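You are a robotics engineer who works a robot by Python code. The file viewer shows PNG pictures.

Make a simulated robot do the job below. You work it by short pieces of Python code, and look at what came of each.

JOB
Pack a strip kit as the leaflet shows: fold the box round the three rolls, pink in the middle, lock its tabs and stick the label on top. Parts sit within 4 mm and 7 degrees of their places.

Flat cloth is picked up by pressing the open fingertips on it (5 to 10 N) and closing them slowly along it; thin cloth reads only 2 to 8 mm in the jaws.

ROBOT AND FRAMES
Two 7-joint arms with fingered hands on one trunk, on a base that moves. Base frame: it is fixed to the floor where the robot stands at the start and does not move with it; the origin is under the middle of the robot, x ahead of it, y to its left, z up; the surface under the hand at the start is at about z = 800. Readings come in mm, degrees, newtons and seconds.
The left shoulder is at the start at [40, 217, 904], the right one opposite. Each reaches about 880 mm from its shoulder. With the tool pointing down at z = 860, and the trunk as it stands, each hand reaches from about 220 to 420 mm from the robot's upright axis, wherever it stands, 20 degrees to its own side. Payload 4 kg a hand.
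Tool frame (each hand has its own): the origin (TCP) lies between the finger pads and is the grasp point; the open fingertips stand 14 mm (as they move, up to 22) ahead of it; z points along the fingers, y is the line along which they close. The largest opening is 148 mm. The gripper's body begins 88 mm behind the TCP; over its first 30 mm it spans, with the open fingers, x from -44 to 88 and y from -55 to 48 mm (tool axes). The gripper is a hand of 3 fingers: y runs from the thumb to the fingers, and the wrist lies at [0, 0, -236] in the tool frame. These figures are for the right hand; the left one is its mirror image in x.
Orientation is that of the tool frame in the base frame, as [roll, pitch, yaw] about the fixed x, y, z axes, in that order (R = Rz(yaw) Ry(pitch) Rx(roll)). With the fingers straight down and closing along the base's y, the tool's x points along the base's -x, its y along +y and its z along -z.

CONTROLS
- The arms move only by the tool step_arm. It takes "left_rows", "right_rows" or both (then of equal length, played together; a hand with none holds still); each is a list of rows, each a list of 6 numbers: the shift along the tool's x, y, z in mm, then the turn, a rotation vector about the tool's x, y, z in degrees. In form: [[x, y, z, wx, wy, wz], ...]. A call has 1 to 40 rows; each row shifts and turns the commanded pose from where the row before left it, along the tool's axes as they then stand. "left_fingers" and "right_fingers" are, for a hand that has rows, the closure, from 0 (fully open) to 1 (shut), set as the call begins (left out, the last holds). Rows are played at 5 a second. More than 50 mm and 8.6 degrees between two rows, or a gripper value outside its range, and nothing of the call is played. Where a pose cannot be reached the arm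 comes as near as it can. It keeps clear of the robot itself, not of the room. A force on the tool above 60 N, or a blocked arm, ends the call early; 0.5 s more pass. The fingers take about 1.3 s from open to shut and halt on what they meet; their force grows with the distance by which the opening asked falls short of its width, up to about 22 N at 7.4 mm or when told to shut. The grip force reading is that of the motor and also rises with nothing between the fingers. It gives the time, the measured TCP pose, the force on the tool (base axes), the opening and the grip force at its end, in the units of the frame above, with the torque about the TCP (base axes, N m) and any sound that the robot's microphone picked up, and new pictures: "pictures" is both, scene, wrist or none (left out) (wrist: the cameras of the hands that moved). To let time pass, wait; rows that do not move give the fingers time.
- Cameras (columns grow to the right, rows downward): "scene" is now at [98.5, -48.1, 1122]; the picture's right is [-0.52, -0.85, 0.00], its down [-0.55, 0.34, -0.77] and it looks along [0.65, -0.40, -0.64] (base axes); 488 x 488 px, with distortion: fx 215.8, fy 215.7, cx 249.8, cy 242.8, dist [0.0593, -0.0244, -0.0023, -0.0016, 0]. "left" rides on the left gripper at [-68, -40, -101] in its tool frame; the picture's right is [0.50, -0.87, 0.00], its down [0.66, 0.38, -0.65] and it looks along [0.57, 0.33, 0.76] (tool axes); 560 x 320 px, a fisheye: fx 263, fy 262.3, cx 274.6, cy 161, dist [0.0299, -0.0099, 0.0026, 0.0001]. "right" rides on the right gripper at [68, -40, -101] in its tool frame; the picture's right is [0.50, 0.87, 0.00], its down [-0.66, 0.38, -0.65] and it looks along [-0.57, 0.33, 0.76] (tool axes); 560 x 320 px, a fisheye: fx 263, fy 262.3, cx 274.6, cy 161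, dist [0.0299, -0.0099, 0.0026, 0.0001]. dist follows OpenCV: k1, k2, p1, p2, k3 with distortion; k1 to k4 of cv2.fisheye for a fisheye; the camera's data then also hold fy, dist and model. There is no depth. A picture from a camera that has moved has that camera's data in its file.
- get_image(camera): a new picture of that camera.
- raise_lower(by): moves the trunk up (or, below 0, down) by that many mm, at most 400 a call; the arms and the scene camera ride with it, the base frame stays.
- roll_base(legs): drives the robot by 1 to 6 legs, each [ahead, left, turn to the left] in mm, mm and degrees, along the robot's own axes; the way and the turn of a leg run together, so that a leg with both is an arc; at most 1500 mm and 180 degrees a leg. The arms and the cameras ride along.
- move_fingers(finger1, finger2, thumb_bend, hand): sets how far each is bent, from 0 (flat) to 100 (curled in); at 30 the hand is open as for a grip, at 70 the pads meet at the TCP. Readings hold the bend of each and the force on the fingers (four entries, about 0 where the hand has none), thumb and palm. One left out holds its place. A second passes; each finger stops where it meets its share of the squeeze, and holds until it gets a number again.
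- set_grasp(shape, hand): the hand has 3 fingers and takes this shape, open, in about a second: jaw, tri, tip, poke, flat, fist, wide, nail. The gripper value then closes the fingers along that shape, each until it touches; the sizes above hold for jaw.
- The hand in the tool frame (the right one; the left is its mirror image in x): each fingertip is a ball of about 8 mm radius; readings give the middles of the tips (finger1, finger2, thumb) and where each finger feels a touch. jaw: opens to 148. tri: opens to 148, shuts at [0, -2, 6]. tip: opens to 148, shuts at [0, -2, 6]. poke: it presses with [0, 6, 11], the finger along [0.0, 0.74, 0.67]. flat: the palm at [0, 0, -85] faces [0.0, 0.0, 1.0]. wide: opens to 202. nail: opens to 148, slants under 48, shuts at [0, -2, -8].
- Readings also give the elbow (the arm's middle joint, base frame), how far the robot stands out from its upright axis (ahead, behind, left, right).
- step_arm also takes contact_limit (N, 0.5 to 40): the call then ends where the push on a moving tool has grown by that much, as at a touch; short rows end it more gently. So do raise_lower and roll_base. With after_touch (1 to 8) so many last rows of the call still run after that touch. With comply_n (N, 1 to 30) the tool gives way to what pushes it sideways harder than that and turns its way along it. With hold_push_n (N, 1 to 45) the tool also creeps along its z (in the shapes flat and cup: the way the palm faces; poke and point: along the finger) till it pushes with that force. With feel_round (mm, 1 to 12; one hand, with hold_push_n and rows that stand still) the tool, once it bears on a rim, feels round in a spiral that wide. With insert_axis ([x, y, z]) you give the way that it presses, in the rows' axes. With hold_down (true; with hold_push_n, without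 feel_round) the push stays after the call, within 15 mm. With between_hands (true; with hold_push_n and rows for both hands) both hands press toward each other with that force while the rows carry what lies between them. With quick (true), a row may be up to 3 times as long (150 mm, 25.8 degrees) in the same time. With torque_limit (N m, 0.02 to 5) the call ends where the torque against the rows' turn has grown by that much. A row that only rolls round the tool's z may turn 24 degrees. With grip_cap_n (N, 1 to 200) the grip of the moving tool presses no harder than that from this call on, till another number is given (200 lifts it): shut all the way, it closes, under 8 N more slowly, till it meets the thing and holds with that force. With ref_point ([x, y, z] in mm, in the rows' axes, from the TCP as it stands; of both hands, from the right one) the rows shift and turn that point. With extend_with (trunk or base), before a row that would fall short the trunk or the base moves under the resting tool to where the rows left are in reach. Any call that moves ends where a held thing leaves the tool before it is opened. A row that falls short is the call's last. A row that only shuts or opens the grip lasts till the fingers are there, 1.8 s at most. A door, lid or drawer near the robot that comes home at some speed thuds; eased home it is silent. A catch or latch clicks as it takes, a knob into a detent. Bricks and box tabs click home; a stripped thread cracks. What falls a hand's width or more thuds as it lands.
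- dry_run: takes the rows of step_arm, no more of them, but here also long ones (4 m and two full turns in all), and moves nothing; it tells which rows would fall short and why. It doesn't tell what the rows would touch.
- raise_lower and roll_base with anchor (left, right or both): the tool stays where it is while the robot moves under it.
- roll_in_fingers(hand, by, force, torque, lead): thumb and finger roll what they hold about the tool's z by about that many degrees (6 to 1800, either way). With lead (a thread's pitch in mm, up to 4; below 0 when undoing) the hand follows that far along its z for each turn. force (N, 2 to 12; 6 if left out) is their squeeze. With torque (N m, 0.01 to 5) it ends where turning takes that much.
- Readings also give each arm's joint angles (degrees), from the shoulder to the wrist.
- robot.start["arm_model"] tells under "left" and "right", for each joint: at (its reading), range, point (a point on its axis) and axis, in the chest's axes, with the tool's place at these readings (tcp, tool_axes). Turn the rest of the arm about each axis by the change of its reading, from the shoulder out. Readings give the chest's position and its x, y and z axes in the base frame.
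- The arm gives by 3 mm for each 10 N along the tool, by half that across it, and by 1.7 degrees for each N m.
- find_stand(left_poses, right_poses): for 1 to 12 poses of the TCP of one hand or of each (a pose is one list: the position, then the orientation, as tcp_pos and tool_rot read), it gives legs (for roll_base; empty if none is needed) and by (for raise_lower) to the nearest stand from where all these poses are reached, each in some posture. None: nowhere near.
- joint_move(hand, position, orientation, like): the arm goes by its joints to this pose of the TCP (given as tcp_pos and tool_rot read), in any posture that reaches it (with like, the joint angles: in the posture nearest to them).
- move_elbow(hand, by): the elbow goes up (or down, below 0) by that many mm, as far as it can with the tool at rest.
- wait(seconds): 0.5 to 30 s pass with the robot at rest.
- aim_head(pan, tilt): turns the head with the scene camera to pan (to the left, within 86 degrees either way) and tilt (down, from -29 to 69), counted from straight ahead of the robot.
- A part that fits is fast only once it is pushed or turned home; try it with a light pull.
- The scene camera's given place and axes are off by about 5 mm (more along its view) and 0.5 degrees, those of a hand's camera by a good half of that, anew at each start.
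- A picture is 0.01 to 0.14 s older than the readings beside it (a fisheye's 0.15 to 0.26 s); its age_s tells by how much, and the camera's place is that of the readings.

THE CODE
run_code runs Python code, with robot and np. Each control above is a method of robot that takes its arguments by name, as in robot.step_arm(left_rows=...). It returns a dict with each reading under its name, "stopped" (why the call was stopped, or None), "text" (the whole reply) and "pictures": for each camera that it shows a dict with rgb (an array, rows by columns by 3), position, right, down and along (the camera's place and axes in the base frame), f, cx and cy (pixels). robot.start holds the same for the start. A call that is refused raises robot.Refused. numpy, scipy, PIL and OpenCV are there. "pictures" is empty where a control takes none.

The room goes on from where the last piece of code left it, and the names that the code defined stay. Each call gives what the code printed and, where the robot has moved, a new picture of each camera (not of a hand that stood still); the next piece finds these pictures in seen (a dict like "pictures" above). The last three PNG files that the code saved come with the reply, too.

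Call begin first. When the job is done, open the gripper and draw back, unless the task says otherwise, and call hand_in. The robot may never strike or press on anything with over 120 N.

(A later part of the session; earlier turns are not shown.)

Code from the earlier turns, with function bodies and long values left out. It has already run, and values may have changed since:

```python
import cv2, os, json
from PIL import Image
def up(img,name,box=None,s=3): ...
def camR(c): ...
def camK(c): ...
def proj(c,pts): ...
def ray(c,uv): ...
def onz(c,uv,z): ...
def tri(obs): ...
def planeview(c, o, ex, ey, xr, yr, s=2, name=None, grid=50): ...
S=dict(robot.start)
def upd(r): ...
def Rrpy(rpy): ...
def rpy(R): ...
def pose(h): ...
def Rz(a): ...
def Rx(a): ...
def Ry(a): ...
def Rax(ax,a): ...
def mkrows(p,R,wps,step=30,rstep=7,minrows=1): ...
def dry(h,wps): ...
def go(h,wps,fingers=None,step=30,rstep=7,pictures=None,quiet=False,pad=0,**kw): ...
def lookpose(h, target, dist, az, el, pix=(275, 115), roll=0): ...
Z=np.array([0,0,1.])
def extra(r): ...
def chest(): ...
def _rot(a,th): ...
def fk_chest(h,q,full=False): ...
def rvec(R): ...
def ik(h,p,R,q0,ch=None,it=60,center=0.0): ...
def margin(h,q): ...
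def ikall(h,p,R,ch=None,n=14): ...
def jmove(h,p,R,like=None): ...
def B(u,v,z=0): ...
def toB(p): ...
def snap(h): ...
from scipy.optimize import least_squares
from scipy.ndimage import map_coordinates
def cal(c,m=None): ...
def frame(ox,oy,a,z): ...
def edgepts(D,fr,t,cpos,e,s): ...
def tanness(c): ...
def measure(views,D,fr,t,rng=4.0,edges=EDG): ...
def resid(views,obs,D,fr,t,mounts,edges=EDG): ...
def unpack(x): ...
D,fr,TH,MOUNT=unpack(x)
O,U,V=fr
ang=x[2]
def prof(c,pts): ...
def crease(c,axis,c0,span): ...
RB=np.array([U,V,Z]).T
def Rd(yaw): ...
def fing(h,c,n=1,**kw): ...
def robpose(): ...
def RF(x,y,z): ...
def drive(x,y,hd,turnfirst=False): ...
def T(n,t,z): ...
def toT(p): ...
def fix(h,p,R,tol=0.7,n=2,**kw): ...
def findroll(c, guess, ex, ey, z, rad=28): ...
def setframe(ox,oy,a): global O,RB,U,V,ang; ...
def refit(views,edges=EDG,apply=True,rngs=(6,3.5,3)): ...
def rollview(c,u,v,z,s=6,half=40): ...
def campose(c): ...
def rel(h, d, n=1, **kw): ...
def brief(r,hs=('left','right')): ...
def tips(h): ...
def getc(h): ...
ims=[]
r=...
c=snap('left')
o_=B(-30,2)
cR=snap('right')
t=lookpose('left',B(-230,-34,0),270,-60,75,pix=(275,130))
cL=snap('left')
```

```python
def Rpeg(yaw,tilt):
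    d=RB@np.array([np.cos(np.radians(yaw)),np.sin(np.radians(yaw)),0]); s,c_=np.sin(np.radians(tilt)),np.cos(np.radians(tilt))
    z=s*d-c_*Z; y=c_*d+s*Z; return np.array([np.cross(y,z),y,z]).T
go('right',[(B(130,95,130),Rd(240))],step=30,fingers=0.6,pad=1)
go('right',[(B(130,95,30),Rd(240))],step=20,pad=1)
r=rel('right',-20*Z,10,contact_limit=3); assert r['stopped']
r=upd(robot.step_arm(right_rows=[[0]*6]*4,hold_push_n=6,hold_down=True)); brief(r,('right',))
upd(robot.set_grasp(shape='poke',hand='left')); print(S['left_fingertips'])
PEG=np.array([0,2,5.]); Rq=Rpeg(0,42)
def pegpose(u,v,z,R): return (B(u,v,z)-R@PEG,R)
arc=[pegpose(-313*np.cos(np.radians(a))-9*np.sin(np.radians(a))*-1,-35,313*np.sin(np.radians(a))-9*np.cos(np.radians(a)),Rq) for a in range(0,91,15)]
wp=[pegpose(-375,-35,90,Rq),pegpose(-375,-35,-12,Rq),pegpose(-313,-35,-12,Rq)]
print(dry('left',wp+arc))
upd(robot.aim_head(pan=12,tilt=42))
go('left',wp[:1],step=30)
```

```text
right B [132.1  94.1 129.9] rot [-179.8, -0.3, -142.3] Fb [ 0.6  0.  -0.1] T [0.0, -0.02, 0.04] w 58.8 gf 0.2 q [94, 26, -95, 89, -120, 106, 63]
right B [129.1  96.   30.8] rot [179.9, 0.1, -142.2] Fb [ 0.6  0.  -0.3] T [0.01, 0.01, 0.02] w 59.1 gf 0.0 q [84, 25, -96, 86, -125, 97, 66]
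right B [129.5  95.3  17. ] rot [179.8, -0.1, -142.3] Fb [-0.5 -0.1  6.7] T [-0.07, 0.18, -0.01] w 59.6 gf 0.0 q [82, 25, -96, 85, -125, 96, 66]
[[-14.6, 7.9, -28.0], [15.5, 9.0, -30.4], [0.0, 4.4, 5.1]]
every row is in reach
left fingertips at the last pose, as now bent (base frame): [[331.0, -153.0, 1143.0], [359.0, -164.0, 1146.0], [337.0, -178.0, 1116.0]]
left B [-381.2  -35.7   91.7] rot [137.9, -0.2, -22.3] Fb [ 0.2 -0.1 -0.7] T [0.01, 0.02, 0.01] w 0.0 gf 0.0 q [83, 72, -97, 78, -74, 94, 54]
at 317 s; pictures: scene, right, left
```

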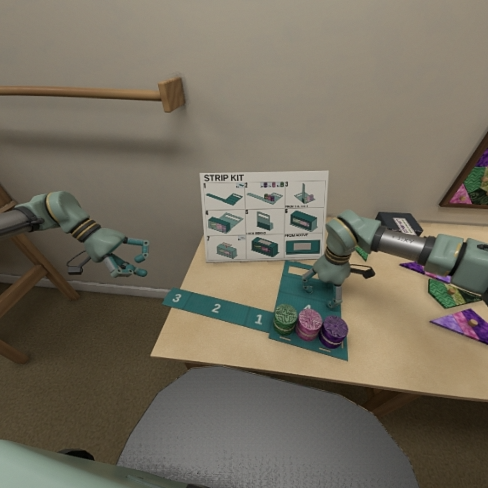

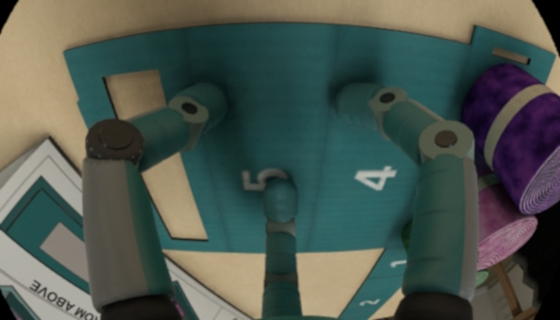

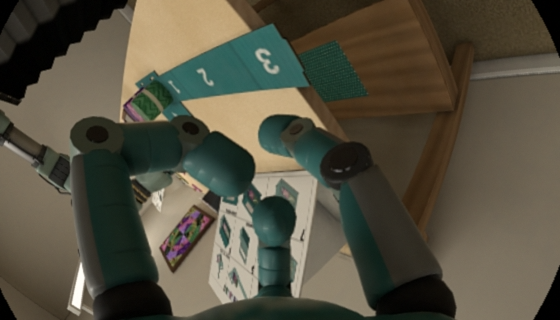

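```python
go('left',[pegpose(-360,-35,-13,Rq)],step=20,pad=1)
r=go('left',[pegpose(-315,-35,-13,Rq)],step=5,contact_limit=2)
print(tips('left'))
sc=robot.get_image(camera='scene')['pictures']['scene']
planeview(sc,B(0,-35,0),U,Z,(-460,-200),(-80,100),4,'a.png',grid=20);
```

```text
left B [-364.3  -35.3  -10.7] rot [138.0, -0.1, -22.2] Fb [-0.7 -0.7 -0.1] T [-0.05, 0.02, 0.03] w 0.0 gf 0.1 q [70, 66, -96, 72, -68, 82, 50]
left B [-320.   -35.   -10.4] rot [138.2, 0.0, -22.2] Fb [ 0.7 -0.1  0.3] T [0.02, 0.01, 0.01] w 0.0 gf 0.0 q [70, 66, -97, 81, -68, 73, 60]
[[-334.4  -51.2   18.5]
 [-334.   -17.9   19.4]
 [-316.1  -35.2  -14.9]]
at 321 s; pictures: scene, left, a.png
```

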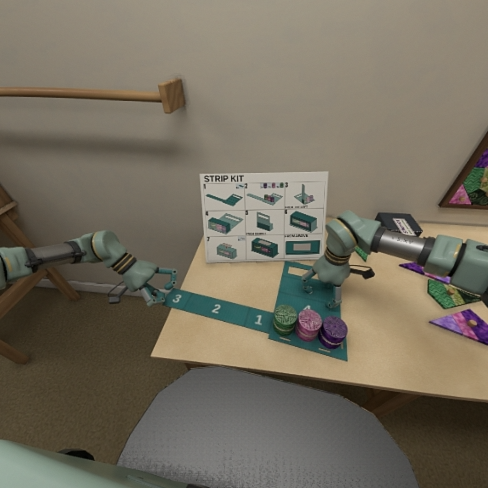

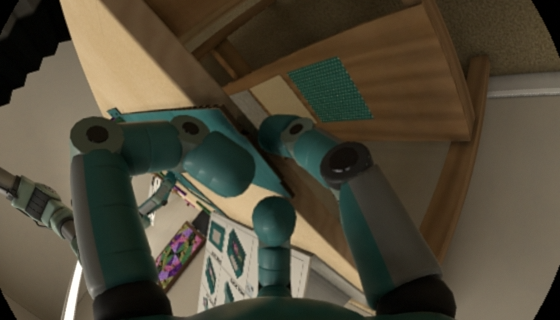

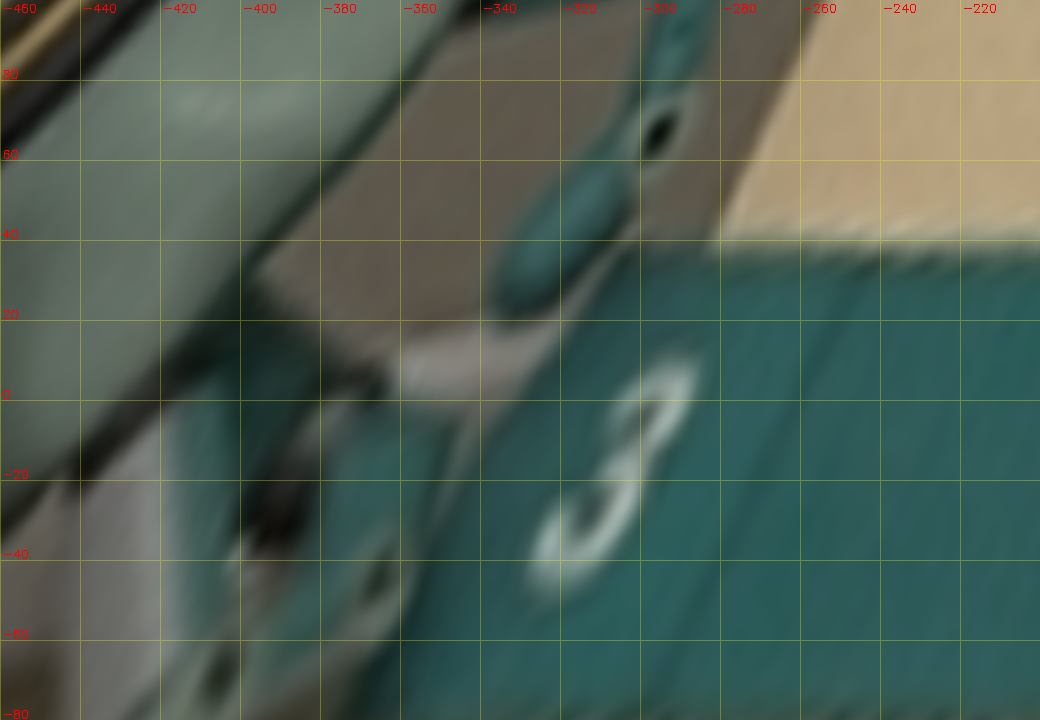

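```python
def pegarc(a,r=311,off=10,R=None,v=-35):
    s,c_=np.sin(np.radians(a)),np.cos(np.radians(a))
    return pegpose(-r*c_-off*s,v,1.5+r*s-off*c_,Rq if R is None else R)
def stripmodel(a1,a2,a3):
    p=[np.array([0,1.5])]; a=180
    for L,da in((70,a1),(184.7,a2),(68,a3)):
        a-=da; p.append(p[-1]+L*np.array([np.cos(np.radians(a)),np.sin(np.radians(a))]))
    return np.array(p)
def overlay(c,polys,s=3,box=None,cols=((255,0,0),(255,255,0),(0,0,255))):
    c=cal(c); im=cv2.resize(c['rgb'],None,fx=s,fy=s,interpolation=cv2.INTER_CUBIC)
    for k,pl in enumerate(polys):
        pl=np.asarray(pl,float); pts=np.concatenate([np.linspace(pl[i],pl[i+1],12) for i in range(len(pl)-1)])
        uv=(proj(c,O+pts@RB.T)+0.5)*s-0.5
        for i in range(len(uv)-1):
            if min(uv[i].min(),uv[i+1].min())>-100: cv2.line(im,tuple((uv[i]*16).astype(int).tolist()),tuple((uv[i+1]*16).astype(int).tolist()),cols[k%len(cols)] if len(cols)>1 else cols[0],1,cv2.LINE_AA,4)
    if box: im=im[box[1]*s:box[3]*s,box[0]*s:box[2]*s]
    return im
def strippolys(a1,a2,a3):
    p=stripmodel(a1,a2,a3)
    return [[(x,v,z) for x,z in p] for v in(-65.5,-3.3)]+[[(x,-65.5,z),(x,-3.3,z)] for x,z in p]
def scene(): return robot.get_image(camera='scene')['pictures']['scene']
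r=go('left',[pegarc(a) for a in(0,4,8,12,16,20)],step=8,pad=2)
s1=scene()
r=go('left',[pegarc(a) for a in(17,14)],step=8,pad=3)
s2=scene()
Image.fromarray(np.vstack([overlay(s1,strippolys(20,0,0),4,(100,220,380,370),((255,0,0),)),overlay(s2,strippolys(20,0,0),4,(100,220,380,370),((255,0,0),))])).save('a.png')
```

```text
left B [-301.1  -34.7  100.6] rot [137.9, 0.4, -22.3] Fb [ 0.1  0.7 -0.2] T [0.02, 0.0, -0.03] w 0.0 gf 0.1 q [82, 71, -94, 93, -74, 82, 72]
left B [-308.3  -35.1   69.6] rot [137.9, 0.1, -22.4] Fb [ 0.3  0.3 -0.3] T [0.01, -0.01, -0.02] w 0.0 gf 0.0 q [78, 70, -94, 90, -73, 80, 69]
at 326 s; pictures: scene, left, a.png
```

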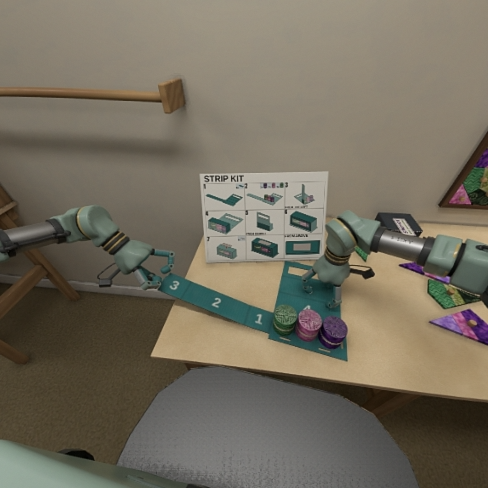

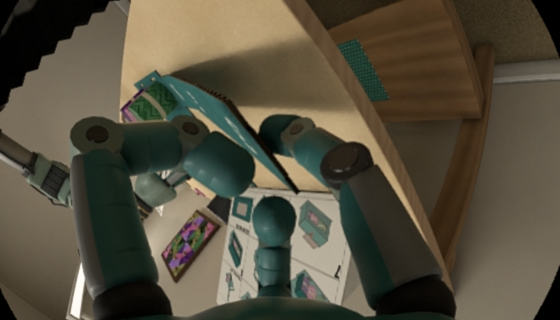

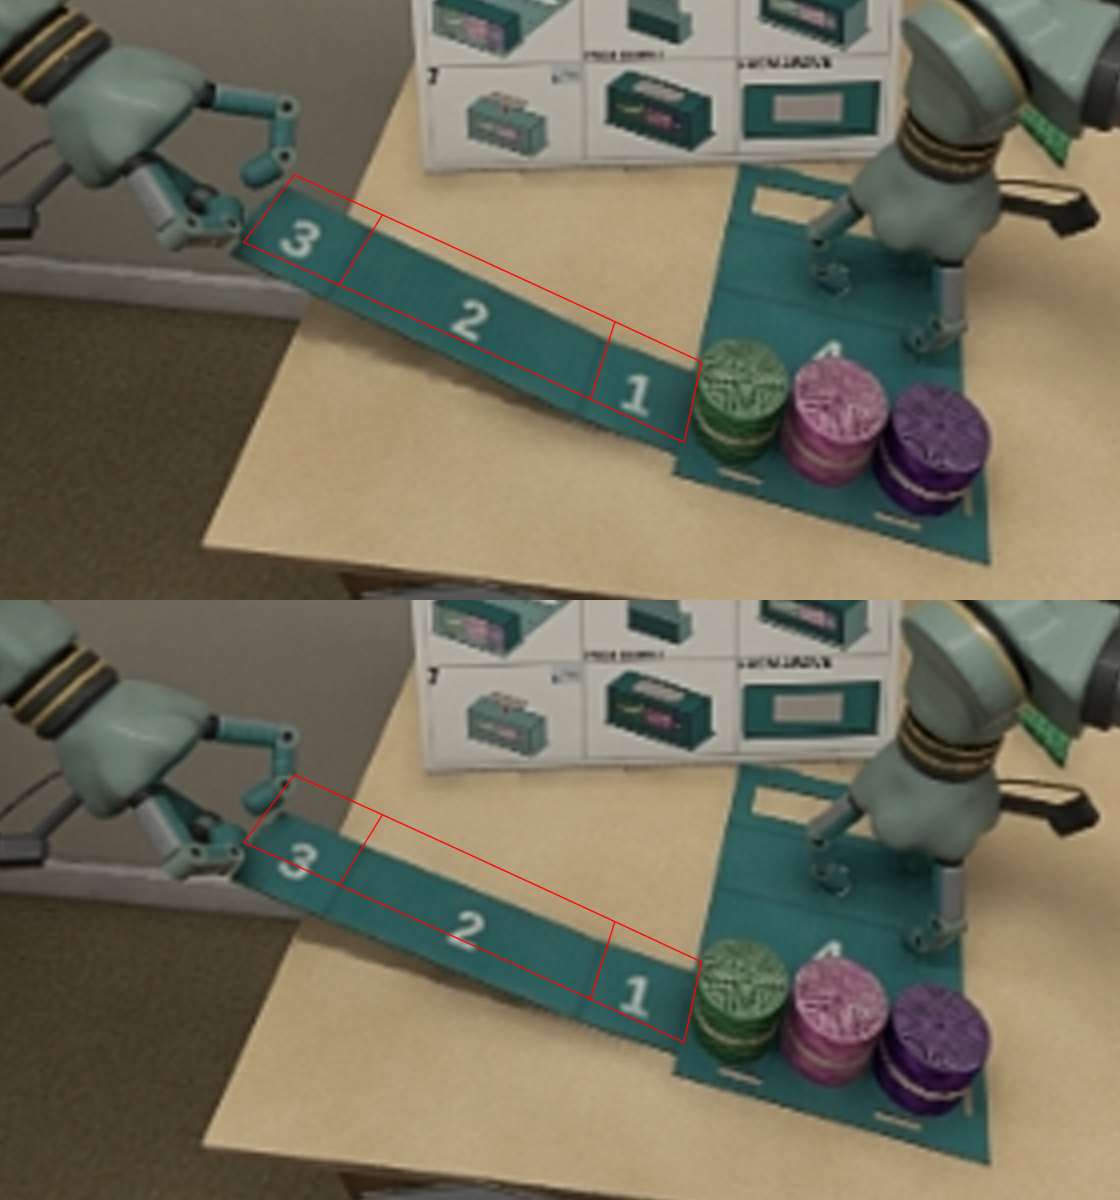

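```python
def tealness(im):
    im=im.astype(float); return (im[...,1]-im[...,0])/(im[...,1]+im[...,0]+20)
def edgefit(c,segs,rng=3.0):
    # segs: list of (P0,P1,inside point) in blank coords; returns observed uv per sample
    Tn=c['rgb'][...,0].astype(float); Te=tealness(c['rgb']); out=[]; cc=cal(c)
    for k,(a,b,ins) in enumerate(segs):
        a,b,ins=[np.array(z,float) for z in(a,b,ins)]; n=max(2,int(np.linalg.norm(b-a)/8))
        for f in np.linspace(0.08,0.92,n):
            p=a+(b-a)*f; uv=proj(cc,O+np.array([p,p+(b-a)*0.01,p+ins])@RB.T)
            if uv[0].min()<6 or uv[0,0]>c['rgb'].shape[1]-7 or uv[0,1]>c['rgb'].shape[0]-7: continue
            t=uv[1]-uv[0]; t/=np.linalg.norm(t); nn=np.array([-t[1],t[0]])
            if nn@(uv[2]-uv[0])>0: nn=-nn
            s=np.linspace(-rng,rng,25); q=uv[0]+s[:,None]*nn
            pr=map_coordinates(Tn,[q[:,1],q[:,0]],order=1); te=map_coordinates(Te,[q[:,1],q[:,0]],order=1)
            if te[:3].mean()<0.15 or te[-3:].mean()>0.03 or pr[-3:].mean()-pr[:3].mean()<25: continue
            mid=(pr[:3].mean()+pr[-3:].mean())/2; j=np.where((pr[:-1]<mid)&(pr[1:]>=mid))[0]
            if len(j)!=1: continue
            j=j[0]; g=(mid-pr[j])/(pr[j+1]-pr[j]); out.append((k,f,q[j]*(1-g)+q[j+1]*g))
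    return out
def edgeres(cc,segs,obs):
    a=np.array([segs[o[0]][0] for o in obs],float); b=np.array([segs[o[0]][1] for o in obs],float); f=np.array([o[1] for o in obs])[:,None]; uv=np.array([o[2] for o in obs])
    p=a+(b-a)*f; A=proj(cc,O+p@RB.T); t=proj(cc,O+(p+(b-a)*0.01)@RB.T)-A; t/=np.linalg.norm(t,axis=1)[:,None]
    return t[:,0]*(uv-A)[:,1]-t[:,1]*(uv-A)[:,0]
MOUNT['scene']=np.zeros(6)
def scene():
    c=dict(robot.get_image(camera='scene')['pictures']['scene']); c['hand']='scene'; return c
sc=dict(sc); sc['hand']='scene'
BASESEG=[((0,-78.6,0),(195.7,-78.6,0),(0,3,0)),((195.7,-78.6,3),(195.7,0,3),(-3,0,0)),((184.3,0,3),(184.3,210,3),(-3,0,0)),((0,0,3),(0,210,3),(3,0,0))]
FL=BASESEG+[((-322,-65.5,0),(0,-65.5,0),(0,3,0)),((-322,-3.3,3),(0,-3.3,3),(0,-3,0)),((-325,-20,3),(-325,-48,3),(3,0,0))]
for rg in(5,3,2.5):
    obs=edgefit(sc,FL,rg)
    s=least_squares(lambda m: np.r_[edgeres(cal(sc,m),FL,obs),m[:3]/8,m[3:]/0.8],MOUNT['scene'],loss='soft_l1',f_scale=0.3); MOUNT['scene']=s.x
    print(len(obs),np.median(abs(s.fun)).round(2),np.round(s.x,2).tolist())
def stripsegs(a):
    p=stripmodel(*a); return [((p[i][0],v,p[i][1]),(p[i+1][0],v,p[i+1][1]),(0,sg*4,0)) for i in range(3) for v,sg in((-65.5,1),(-3.3,-1))]
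def fitstrip(c,a0,rngs=(5,3,2.5)):
    a=np.array(a0,float)
    for rg in rngs:
        obs=edgefit(c,stripsegs(a),rg)
        if len(obs)<4: print('few obs'); break
        a1=a.copy(); s=least_squares(lambda a: np.r_[edgeres(cal(c),stripsegs(a),obs),(a-a1)/20],a,loss='soft_l1',f_scale=0.3); a=s.x
    print('strip angles',a.round(1),'n per seg',np.bincount([o[0] for o in obs],minlength=6).tolist()); return a
s1=dict(s1,hand='scene'); s2=dict(s2,hand='scene')
a1=fitstrip(s1,(13,8,3)); a2=fitstrip(s2,(9,6,2))
RED=((255,0,0),)
Image.fromarray(np.vstack([overlay(s1,strippolys(*a1),4,(100,220,380,370),RED),overlay(s2,strippolys(*a2),4,(100,220,380,370),RED)])).save('a.png')
```

```text
110 0.07 [3.02, -0.21, 5.85, -0.47, -0.29, -0.02]
138 0.07 [3.13, -0.38, 6.63, -0.46, -0.28, 0.0]
141 0.06 [2.73, -0.46, 6.69, -0.45, -0.32, 0.01]
strip angles [11.3 10.2  1.9] n per seg [8, 8, 21, 23, 8, 8]
strip angles [7.3 8.  2.6] n per seg [8, 8, 21, 23, 8, 8]
at 326 s; pictures: a.png
```

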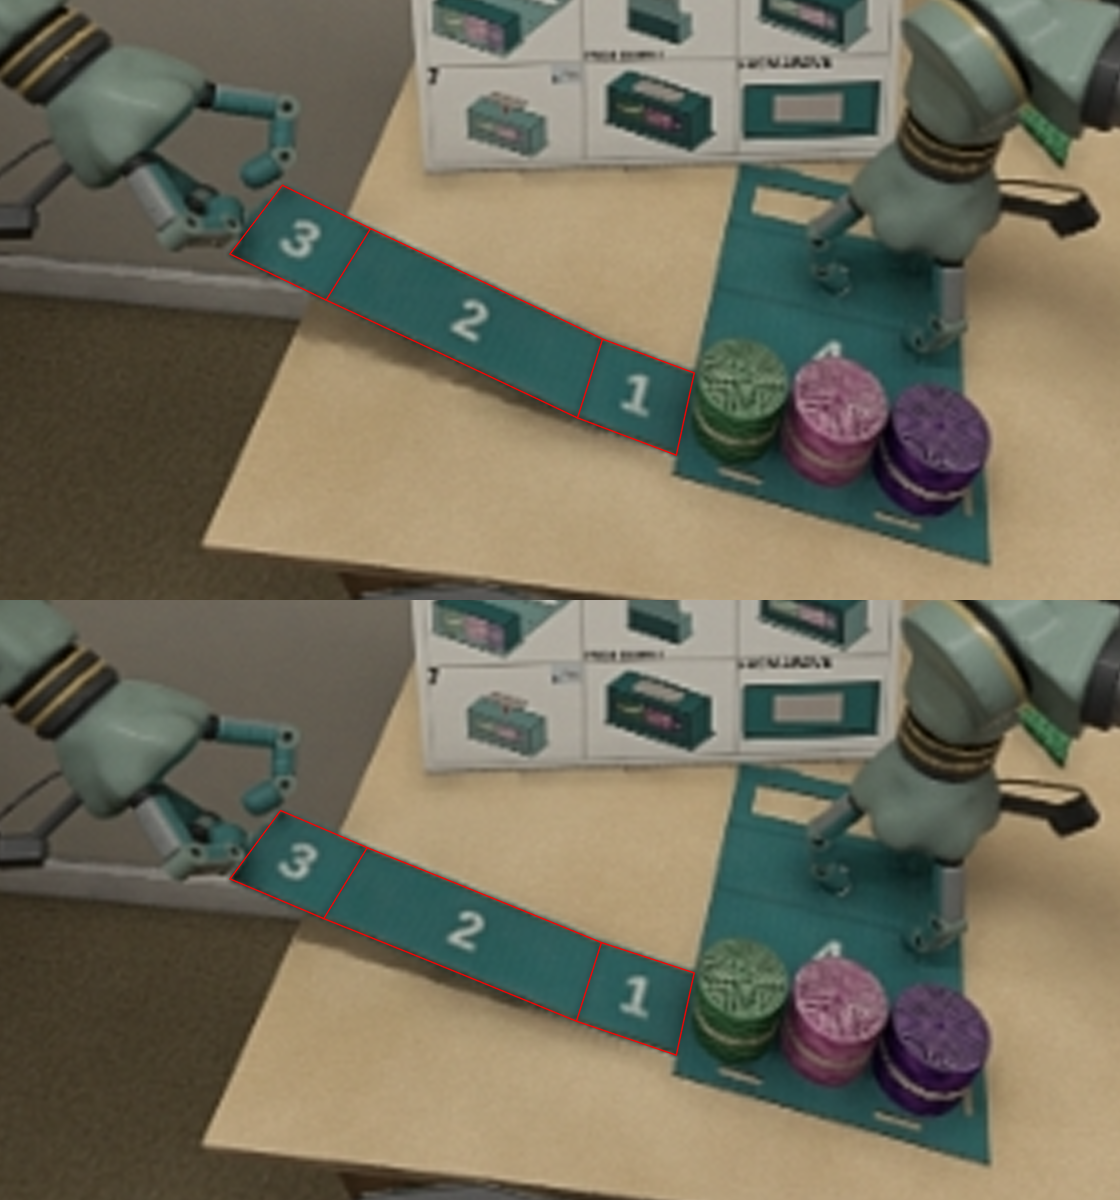

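```python
A=a1.copy(); cur=20; LOG=[]
def chord(a): p=stripmodel(*a); return np.linalg.norm(p[-1]-p[0])
for tgt in(27,35,43):
    rr=chord(A)-13
    r=go('left',[pegarc(a,rr) for a in np.arange(tgt-8,tgt+0.1,4)],step=9,pad=2,quiet=True)
    s_=scene(); A=fitstrip(s_,A+[(tgt-cur)*0.8,(tgt-cur)*0.25,0],rngs=(6,3,2.5)); cur=tgt; LOG.append((tgt,A.copy()))
brief(r)
Image.fromarray(overlay(s_,strippolys(*A),4,(100,170,380,370),RED)).save('a.png')
```

```text
strip angles [15.5 14.1  1.2] n per seg [8, 8, 23, 23, 8, 8]
strip angles [22.5 15.3  1.1] n per seg [8, 8, 23, 23, 8, 8]
strip angles [30.5 15.1  1. ] n per seg [8, 8, 23, 23, 8, 8]
left B [-234.6  -35.1  204.8] rot [137.8, 0.1, -22.2] Fb [-0.2  0.6 -0.6] T [0.0, 0.01, -0.02] w 0.0 gf 0.1 q [93, 69, -90, 104, -76, 86, 91]
right B [129.5  95.2  17.2] rot [179.8, -0.1, -142.2] Fb [2.  0.4 5.5] T [0.0, 0.16, 0.03] w 59.8 gf 0.1 q [82, 25, -96, 85, -125, 96, 66]
at 333 s; pictures: scene, left, a.png
```

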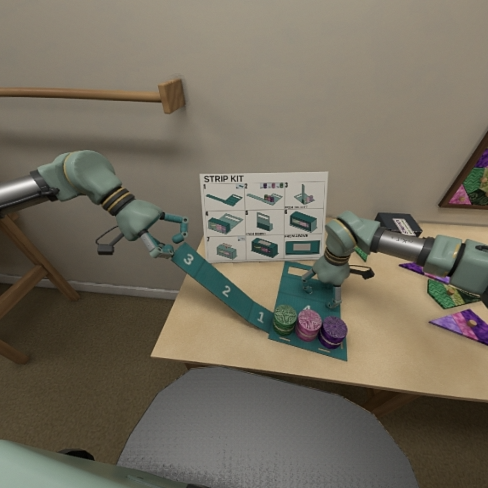

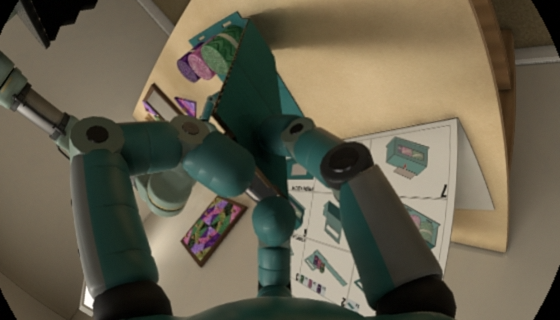

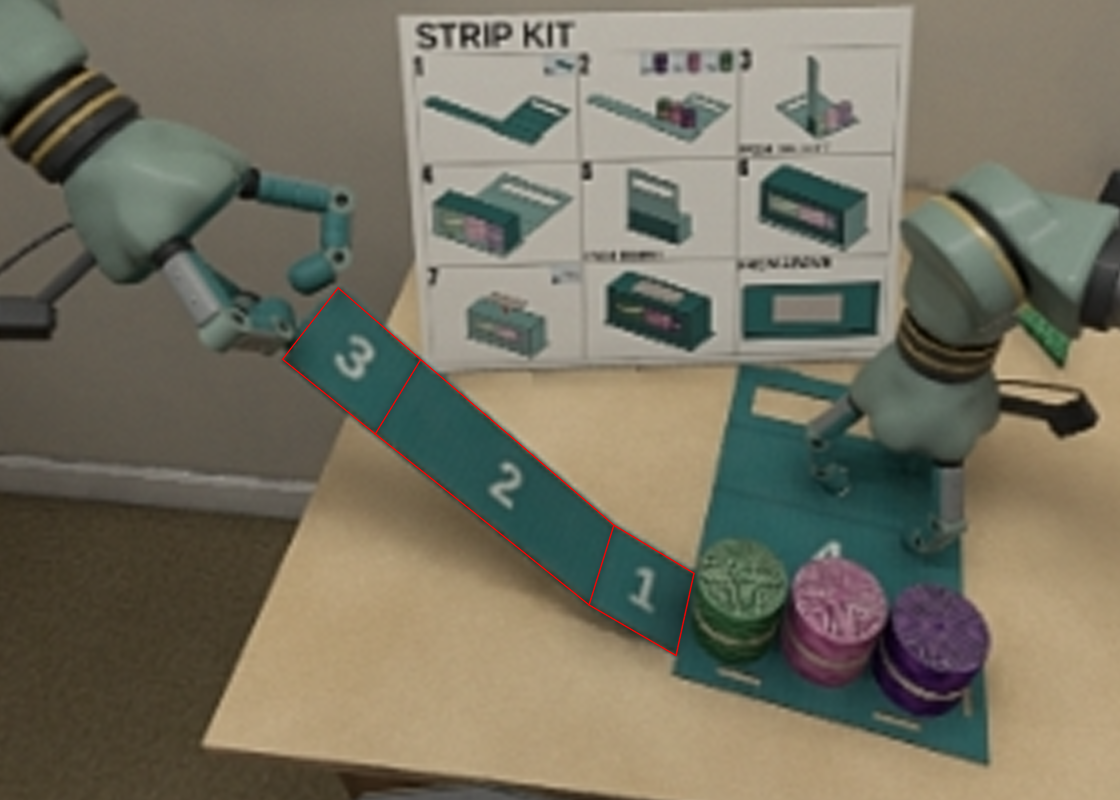

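```python
def chordang(a): p=stripmodel(*a); d=p[-1]-p[0]; return np.degrees(np.arctan2(d[1],-d[0]))
ims=[]
for tgt in(58,73,86):
    rr=chord(A)-(13 if tgt<70 else 20)
    r=go('left',[pegarc(a,rr) for a in np.linspace(cur,tgt,5)[1:]],step=12,pad=2,quiet=True)
    s_=scene(); A=fitstrip(s_,A+[(tgt-cur),-0.5,0],rngs=(4,3,2.5)); cur=tgt; LOG.append((tgt,A.copy())); print(tgt,chordang(A))
    ims.append(overlay(s_,strippolys(*A),3,(190,130,370,370),RED))
brief(r)
Image.fromarray(np.hstack(ims)).save('a.png')
```

```text
strip angles [45.4 14.8  2.6] n per seg [8, 8, 23, 22, 8, 6]
58 57.587590482747366
strip angles [60.7 15.2  2.1] n per seg [8, 7, 23, 23, 5, 7]
73 73.08555224035693
strip angles [73.8 14.9  0.9] n per seg [8, 6, 19, 15, 4, 0]
86 85.72310014273711
left B [-37.  -35.1 303.6] rot [138.2, 0.4, -22.3] Fb [-0.5  0.5  0.4] T [0.02, 0.0, -0.02] w 0.0 gf 0.2 q [105, 46, -85, 113, -76, 73, 132]
right B [129.1  95.6  17.9] rot [179.8, 0.0, -142.2] Fb [0.6 0.7 5.1] T [-0.01, 0.14, 0.02] w 59.3 gf 0.1 q [83, 25, -96, 85, -125, 96, 66]
at 340 s; pictures: scene, left, a.png
```

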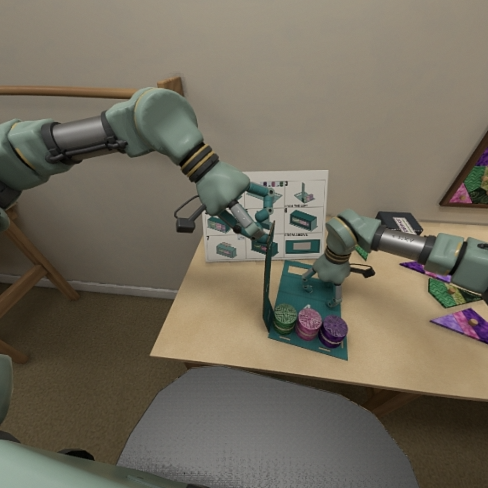

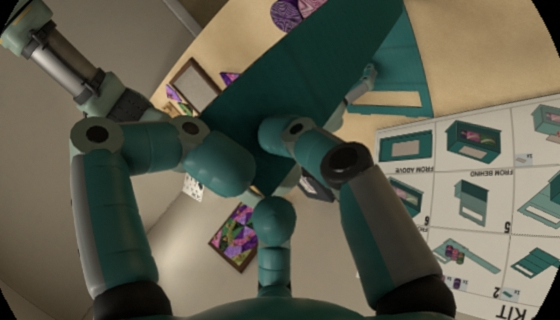

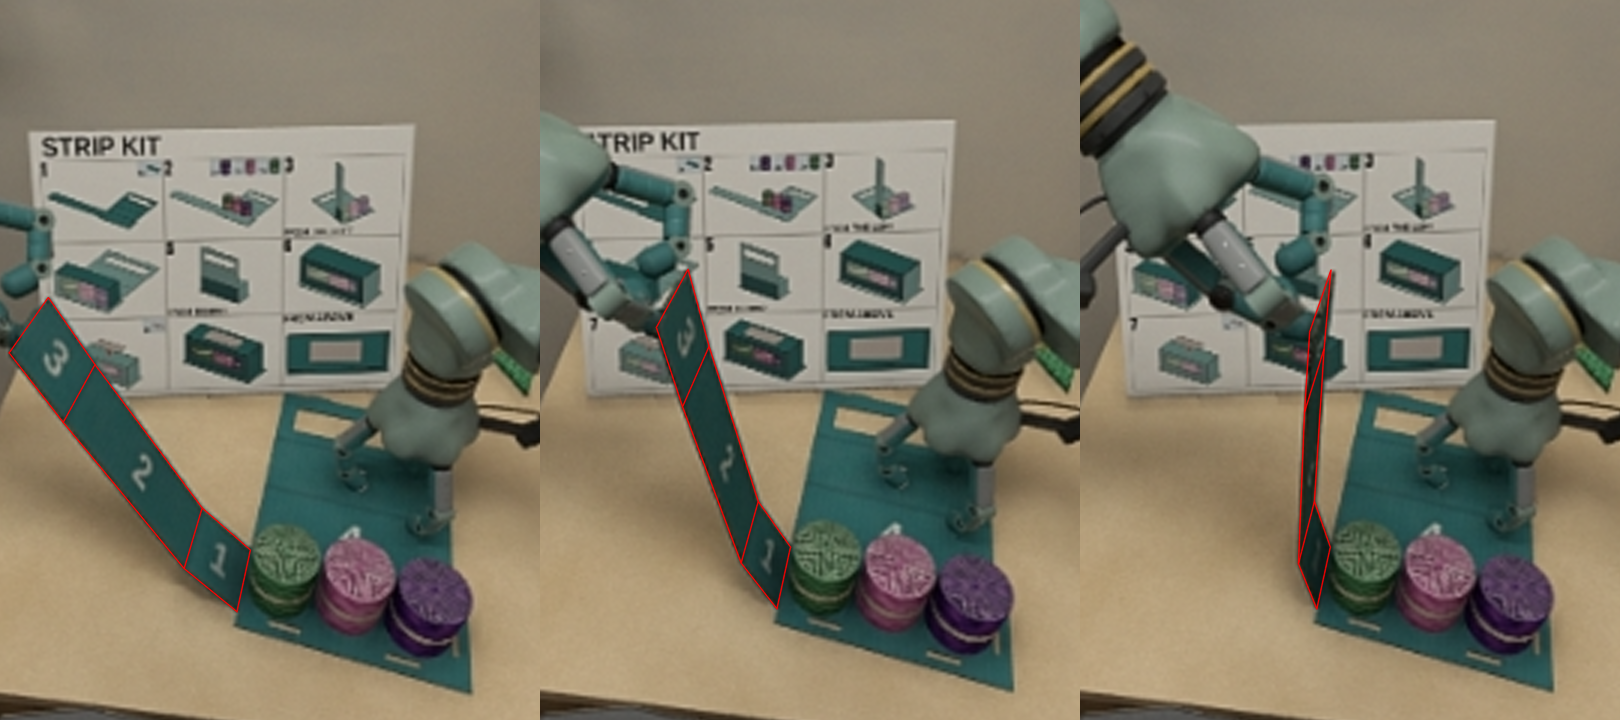

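```python
ims=[]
rr=chord(A)-20
r=go('left',[pegarc(a,rr) for a in np.linspace(cur,100.5,5)[1:]],step=12,pad=4)
s_=scene(); A=fitstrip(s_,[88.5,14.5,1],rngs=(3,2.5)); ims.append(overlay(s_,strippolys(*A),3,(190,130,370,370),RED))
r=go('left',[pegarc(a,rr) for a in np.linspace(100.5,62,10)[1:]],step=14,pad=3)
s_=scene(); A=fitstrip(s_,[70,-1,0],rngs=(7,4,2.5)); ims.append(overlay(s_,strippolys(*A),3,(190,130,370,370),RED))
Image.fromarray(np.hstack(ims)).save('a.png')
```

```text
left B [ 41.7 -34.2 300.4] rot [137.7, -0.2, -22.1] Fb [0.1 0.7 0.9] T [0.02, 0.0, 0.0] w 0.0 gf 0.1 q [105, 35, -85, 113, -80, 66, 145]
strip angles [88.1 16.3  2.4] n per seg [5, 0, 0, 11, 5, 3]
left B [-156.2  -35.3  266.3] rot [138.1, 0.0, -22.4] Fb [-0.7  0.6 -0.4] T [-0.03, 0.02, -0.01] w 0.0 gf 0.1 q [100, 61, -87, 110, -75, 82, 110]
strip angles [59.2  2.8  1.5] n per seg [8, 7, 23, 21, 8, 7]
at 348 s; pictures: scene, left, a.png
```

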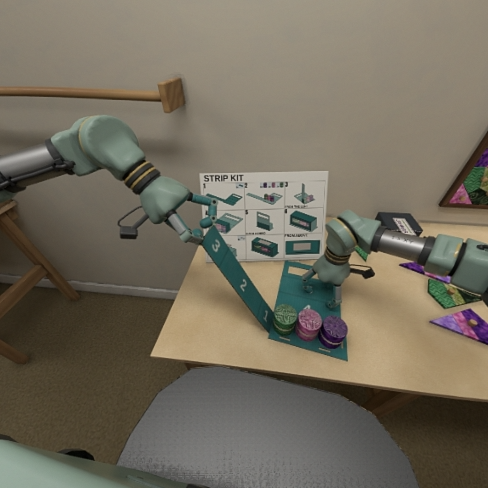

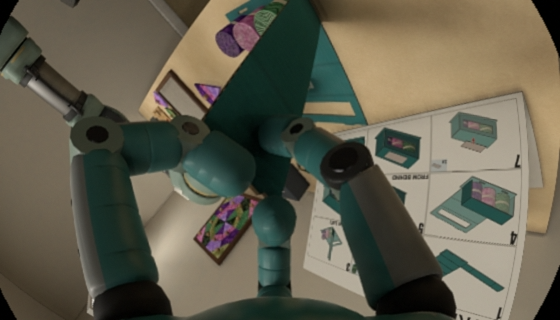

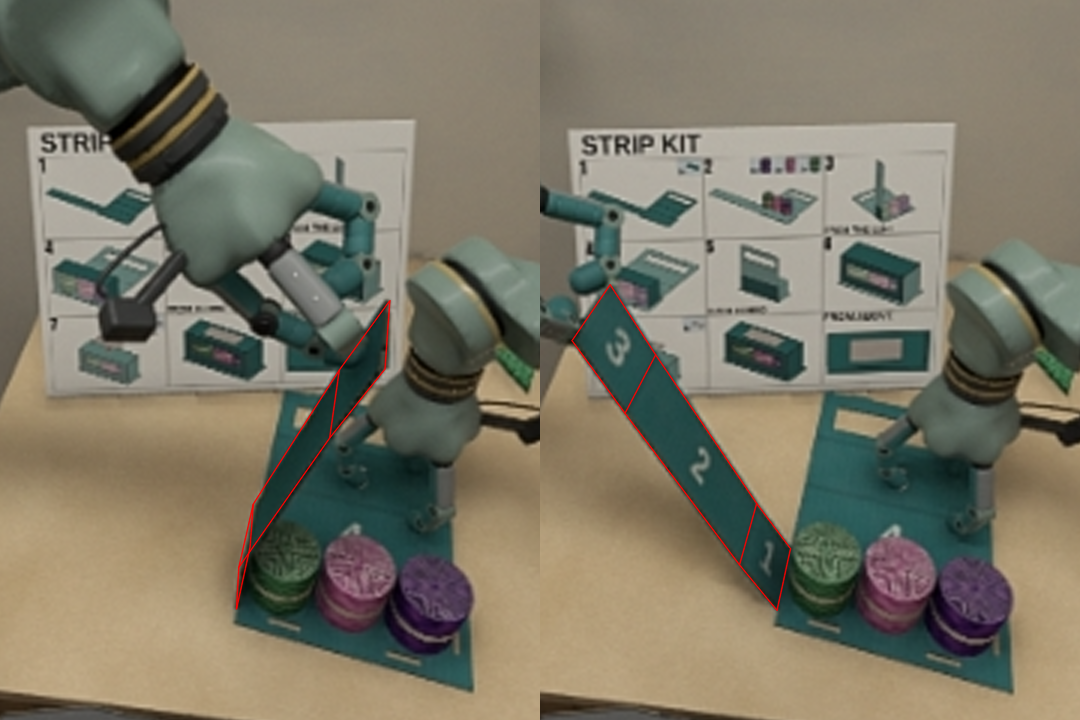

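```python
ims=[]; cur=62
for tgt in(54,46):
    r=go('left',[pegarc(a,rr) for a in np.linspace(cur,tgt,3)[1:]],step=10,pad=3,quiet=True); cur=tgt
    s_=scene(); A=fitstrip(s_,A+[-4,-2,0],rngs=(6,4,2.5)); print(tgt,chordang(A)); ims.append(overlay(s_,strippolys(*A),3,(150,130,370,370),RED))
Image.fromarray(np.hstack(ims)).save('a.png')
```

```text
strip angles [52.4  1.2  2.2] n per seg [8, 8, 23, 22, 8, 7]
54 53.823905565914686
strip angles [45.5  0.2  1.1] n per seg [8, 8, 23, 23, 8, 8]
46 45.85017801517853
at 352 s; pictures: scene, left, a.png
```

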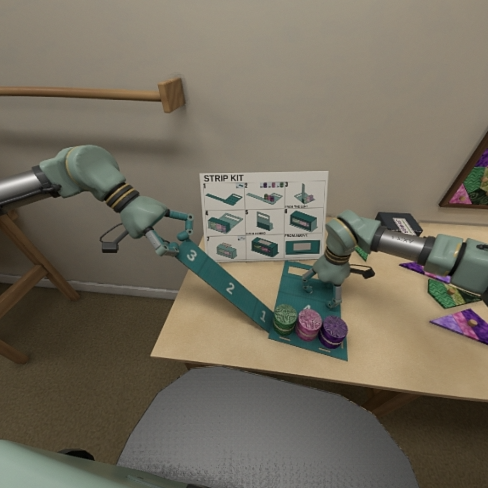

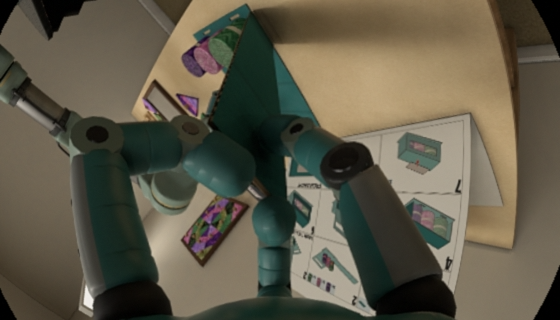

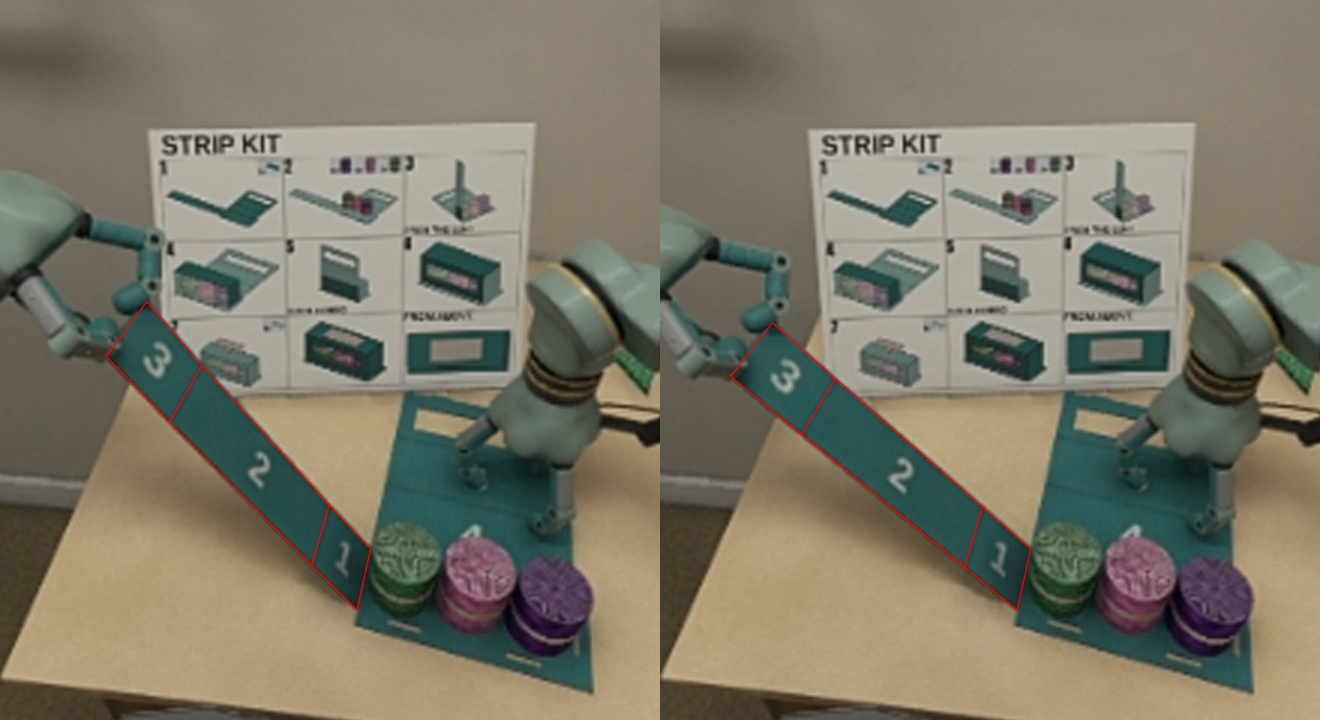

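```python
ims=[]; rr=313
r=go('left',[pegarc(46,rr)],step=4,pad=2,quiet=True)
s_=scene(); A=fitstrip(s_,A,rngs=(4,2.5)); print(46,chordang(A))
for tgt in(40,34,28):
    r=go('left',[pegarc(a,rr) for a in np.linspace(cur,tgt,3)[1:]],step=8,pad=3,quiet=True); cur=tgt
    s_=scene(); A=fitstrip(s_,A+[-2,-1,0],rngs=(7,4,2.5)); print(tgt,chordang(A)); ims.append(overlay(s_,strippolys(*A),3,(130,170,300,350),RED))
    if chordang(A)>tgt+2.5: break
Image.fromarray(np.hstack(ims)).save('a.png')
```

```text
strip angles [45.2  0.2  0.7] n per seg [8, 8, 23, 23, 8, 8]
46 45.48561758200787
strip angles [40.1 -0.9  0.8] n per seg [8, 8, 23, 23, 8, 8]
40 39.567636330464225
strip angles [37.5 -0.8  0.5] n per seg [8, 8, 23, 23, 8, 8]
34 37.00456927180815
at 358 s; pictures: scene, left, a.png
```

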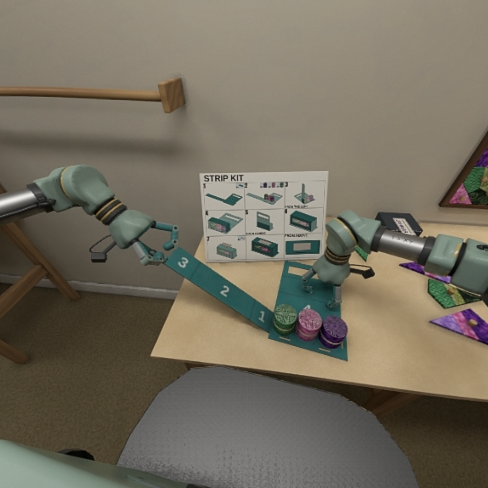

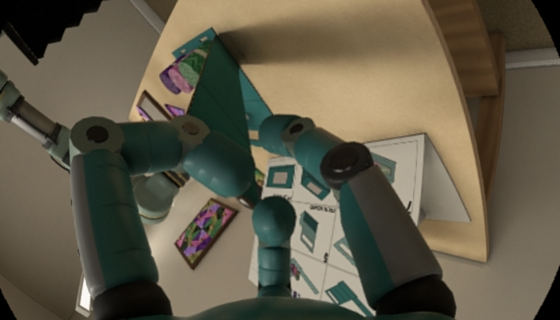

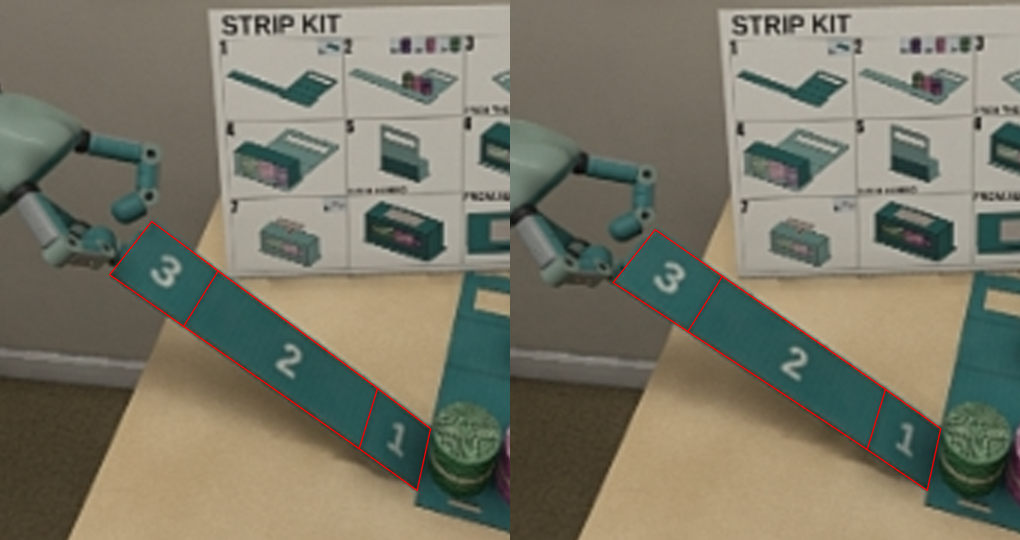

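```python
r=go('left',[pegarc(30,360)],step=15,pad=1,quiet=True)
r=go('left',[pegpose(-370,-35,175,Rq)],step=20,pad=1)
upd(robot.wait(seconds=3)); s_=scene(); A=fitstrip(s_,A,rngs=(5,3,2.5))
def Rn(phi,ydir=-1):
    # tool z points phi degrees below +u (0: +u, 90: down); tool y = -V (thumb at the back)
    z=np.cos(np.radians(phi))*U-np.sin(np.radians(phi))*Z; y=ydir*V
    return np.array([np.cross(y,z),y,z]).T
def p2frame(a1,a2):
    p=stripmodel(a1,a2,0); d=(p[2]-p[1])/184.7; n=np.array([d[1],-d[0]]); return p[1],d,n
GD,GZ,GV=122,3.0,-47.4
def grasppose(a1,a2,back=0,dz=0):
    c2,d,n=p2frame(a1,a2); q=c2+GD*d-(GZ+back)*n
    return (B(q[0],GV,q[1]+dz),Rn(a1+a2-90))
def conepose(a1,a2,d2,phi):
    c2,d,n=p2frame(a1,a2); q=c2+d2*d-11*n; R=Rn(phi)
    return (B(q[0],-34.4,q[1])-R@np.array([0,0,6.]),R)
pathL=[(B(-300,-34,175),Rn(0)),conepose(37,0,230,0),conepose(45,6,220,0),conepose(60,11,180,0),conepose(75,12,140,0),conepose(88,12,122,10),grasppose(88,12),grasppose(89,50),grasppose(90,90)]
print(dry('left',pathL))
q=np.array(S['left_joint angles'])
for w in pathL:
    q,ep,er,el=ik('left',*w,q,center=0.5); print(toB(w[0]),q.round(),round(ep,1),toB(el).round())
for yaw,tilt in((180,25),(180,35),(180,15)):
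    w=(B(38,-34,305),Rpeg(yaw,tilt)); print(yaw,tilt,dry('right',[(B(130,95,150),Rd(240)),(B(100,-34,350),w[1]),w]).split('\n')[0])
    print([(round(o[0]),o[1].round().tolist()) for o in ikall('right',*w)[:2]])
```

```text
left B [-375.2  -34.8  179.3] rot [137.8, 0.1, -22.2] Fb [-0.9 -0.8  0.1] T [0.01, -0.01, 0.0] w 0.0 gf 0.1 q [92, 73, -93, 81, -80, 104, 59]
strip angles [26.9 -1.5  1. ] n per seg [8, 8, 22, 23, 8, 8]
every row is in reach
left fingertips at the last pose, as now bent (base frame): [[284.0, -260.0, 907.0], [271.0, -290.0, 907.0], [287.0, -278.0, 869.0]]
[-300.  -34.  175.] [ 53.  64. -67.  69. -47. 112. -52.] 0.0 [-499. -298.  257.]
[-252.2  -34.4  173.3] [ 48.  64. -61.  79. -44.  99. -44.] 0.0 [-497. -304.  245.]
[-202.5  -34.4  215. ] [ 48.  64. -57.  91. -40.  85. -30.] 0.0 [-499. -305.  249.]
[-110.   -34.4  228.7] [ 48.  58. -55. 104. -41.  65. -15.] 0.0 [-480. -280.  227.]
[-42.4 -34.4 208.3] [ 46.  50. -56. 107. -46.  55.  -7.] 0.0 [-449. -255.  195.]
[  2.  -34.4 194.6] [ 53.  47. -63. 112. -61.  47.  12.] 0.0 [-435. -222.  209.]
[ 15.8 -47.4 192.1] [ 52.  46. -62. 115. -65.  45.  17.] 0.0 [-431. -223.  201.]
[ 88.9 -47.4 153.8] [  84.   28.  -88.  117. -106.   59.   67.] 0.0 [-339. -104.  327.]
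[122.  -47.4  74.5] [  95.   -3. -106.   95. -112.   88.   67.] 0.0 [-147.  -64.  385.]
180 25 every row is in reach
[(26, [105.0, 32.0, -79.0, 112.0, 138.0, -92.0, 25.0]), (22, [103.0, 32.0, -76.0, 112.0, -99.0, 95.0, 150.0])]
180 35 every row is in reach
[(28, [97.0, 37.0, -72.0, 116.0, 132.0, -86.0, 21.0]), (21, [92.0, 35.0, -66.0, 116.0, -102.0, 92.0, 151.0])]
180 15 every row is in reach
[(24, [111.0, 26.0, -85.0, 108.0, -97.0, 99.0, 148.0]), (21, [111.0, 26.0, -84.0, 108.0, 143.0, -99.0, 29.0])]
at 363 s; pictures: scene, left
```

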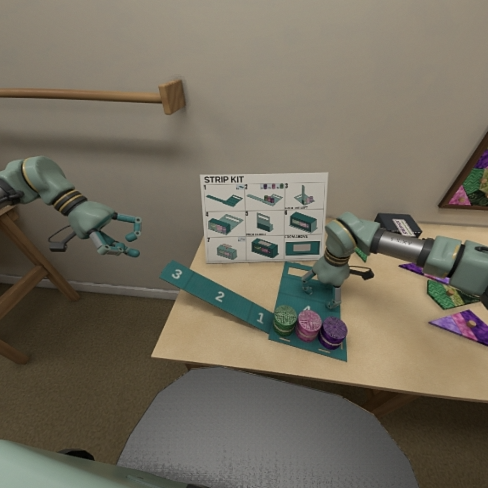

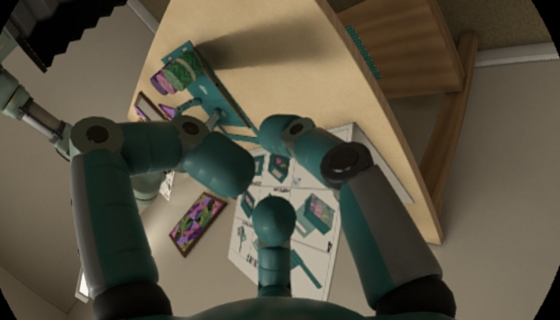

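```python
upd(robot.set_grasp(shape='jaw',hand='left')); 
s_=scene(); A=fitstrip(s_,A,rngs=(5,3,2.5)); print(S['time'])
r=go('left',[(B(-365,-34.4,100),Rn(0))],fingers=0.97,step=25,grip_cap_n=4); print(S['left_fingertips'])
s_=scene(); A=fitstrip(s_,A,rngs=(5,3,2.5)); print(S['time'])
Image.fromarray(overlay(s_,strippolys(*A),3,(30,170,370,370),RED)).save('a.png')
```

```text
strip angles [24.3 -1.   0.5] n per seg [8, 8, 22, 23, 8, 8]
364.2
left B [-366.4  -32.4   97.6] rot [-66.6, -89.6, 134.6] Fb [-0.8 -0.4  0.4] T [-0.01, 0.03, 0.0] w 4.6 gf 0.0 q [57, 52, -87, 30, -70, 154, -97]
[[-9.3, 5.0, 5.4], [7.7, 5.4, 6.3], [-0.6, -10.1, 5.7]]
strip angles [15.8 -2.5  2.9] n per seg [8, 8, 20, 23, 8, 8]
367.9
at 368 s; pictures: scene, left, a.png
```

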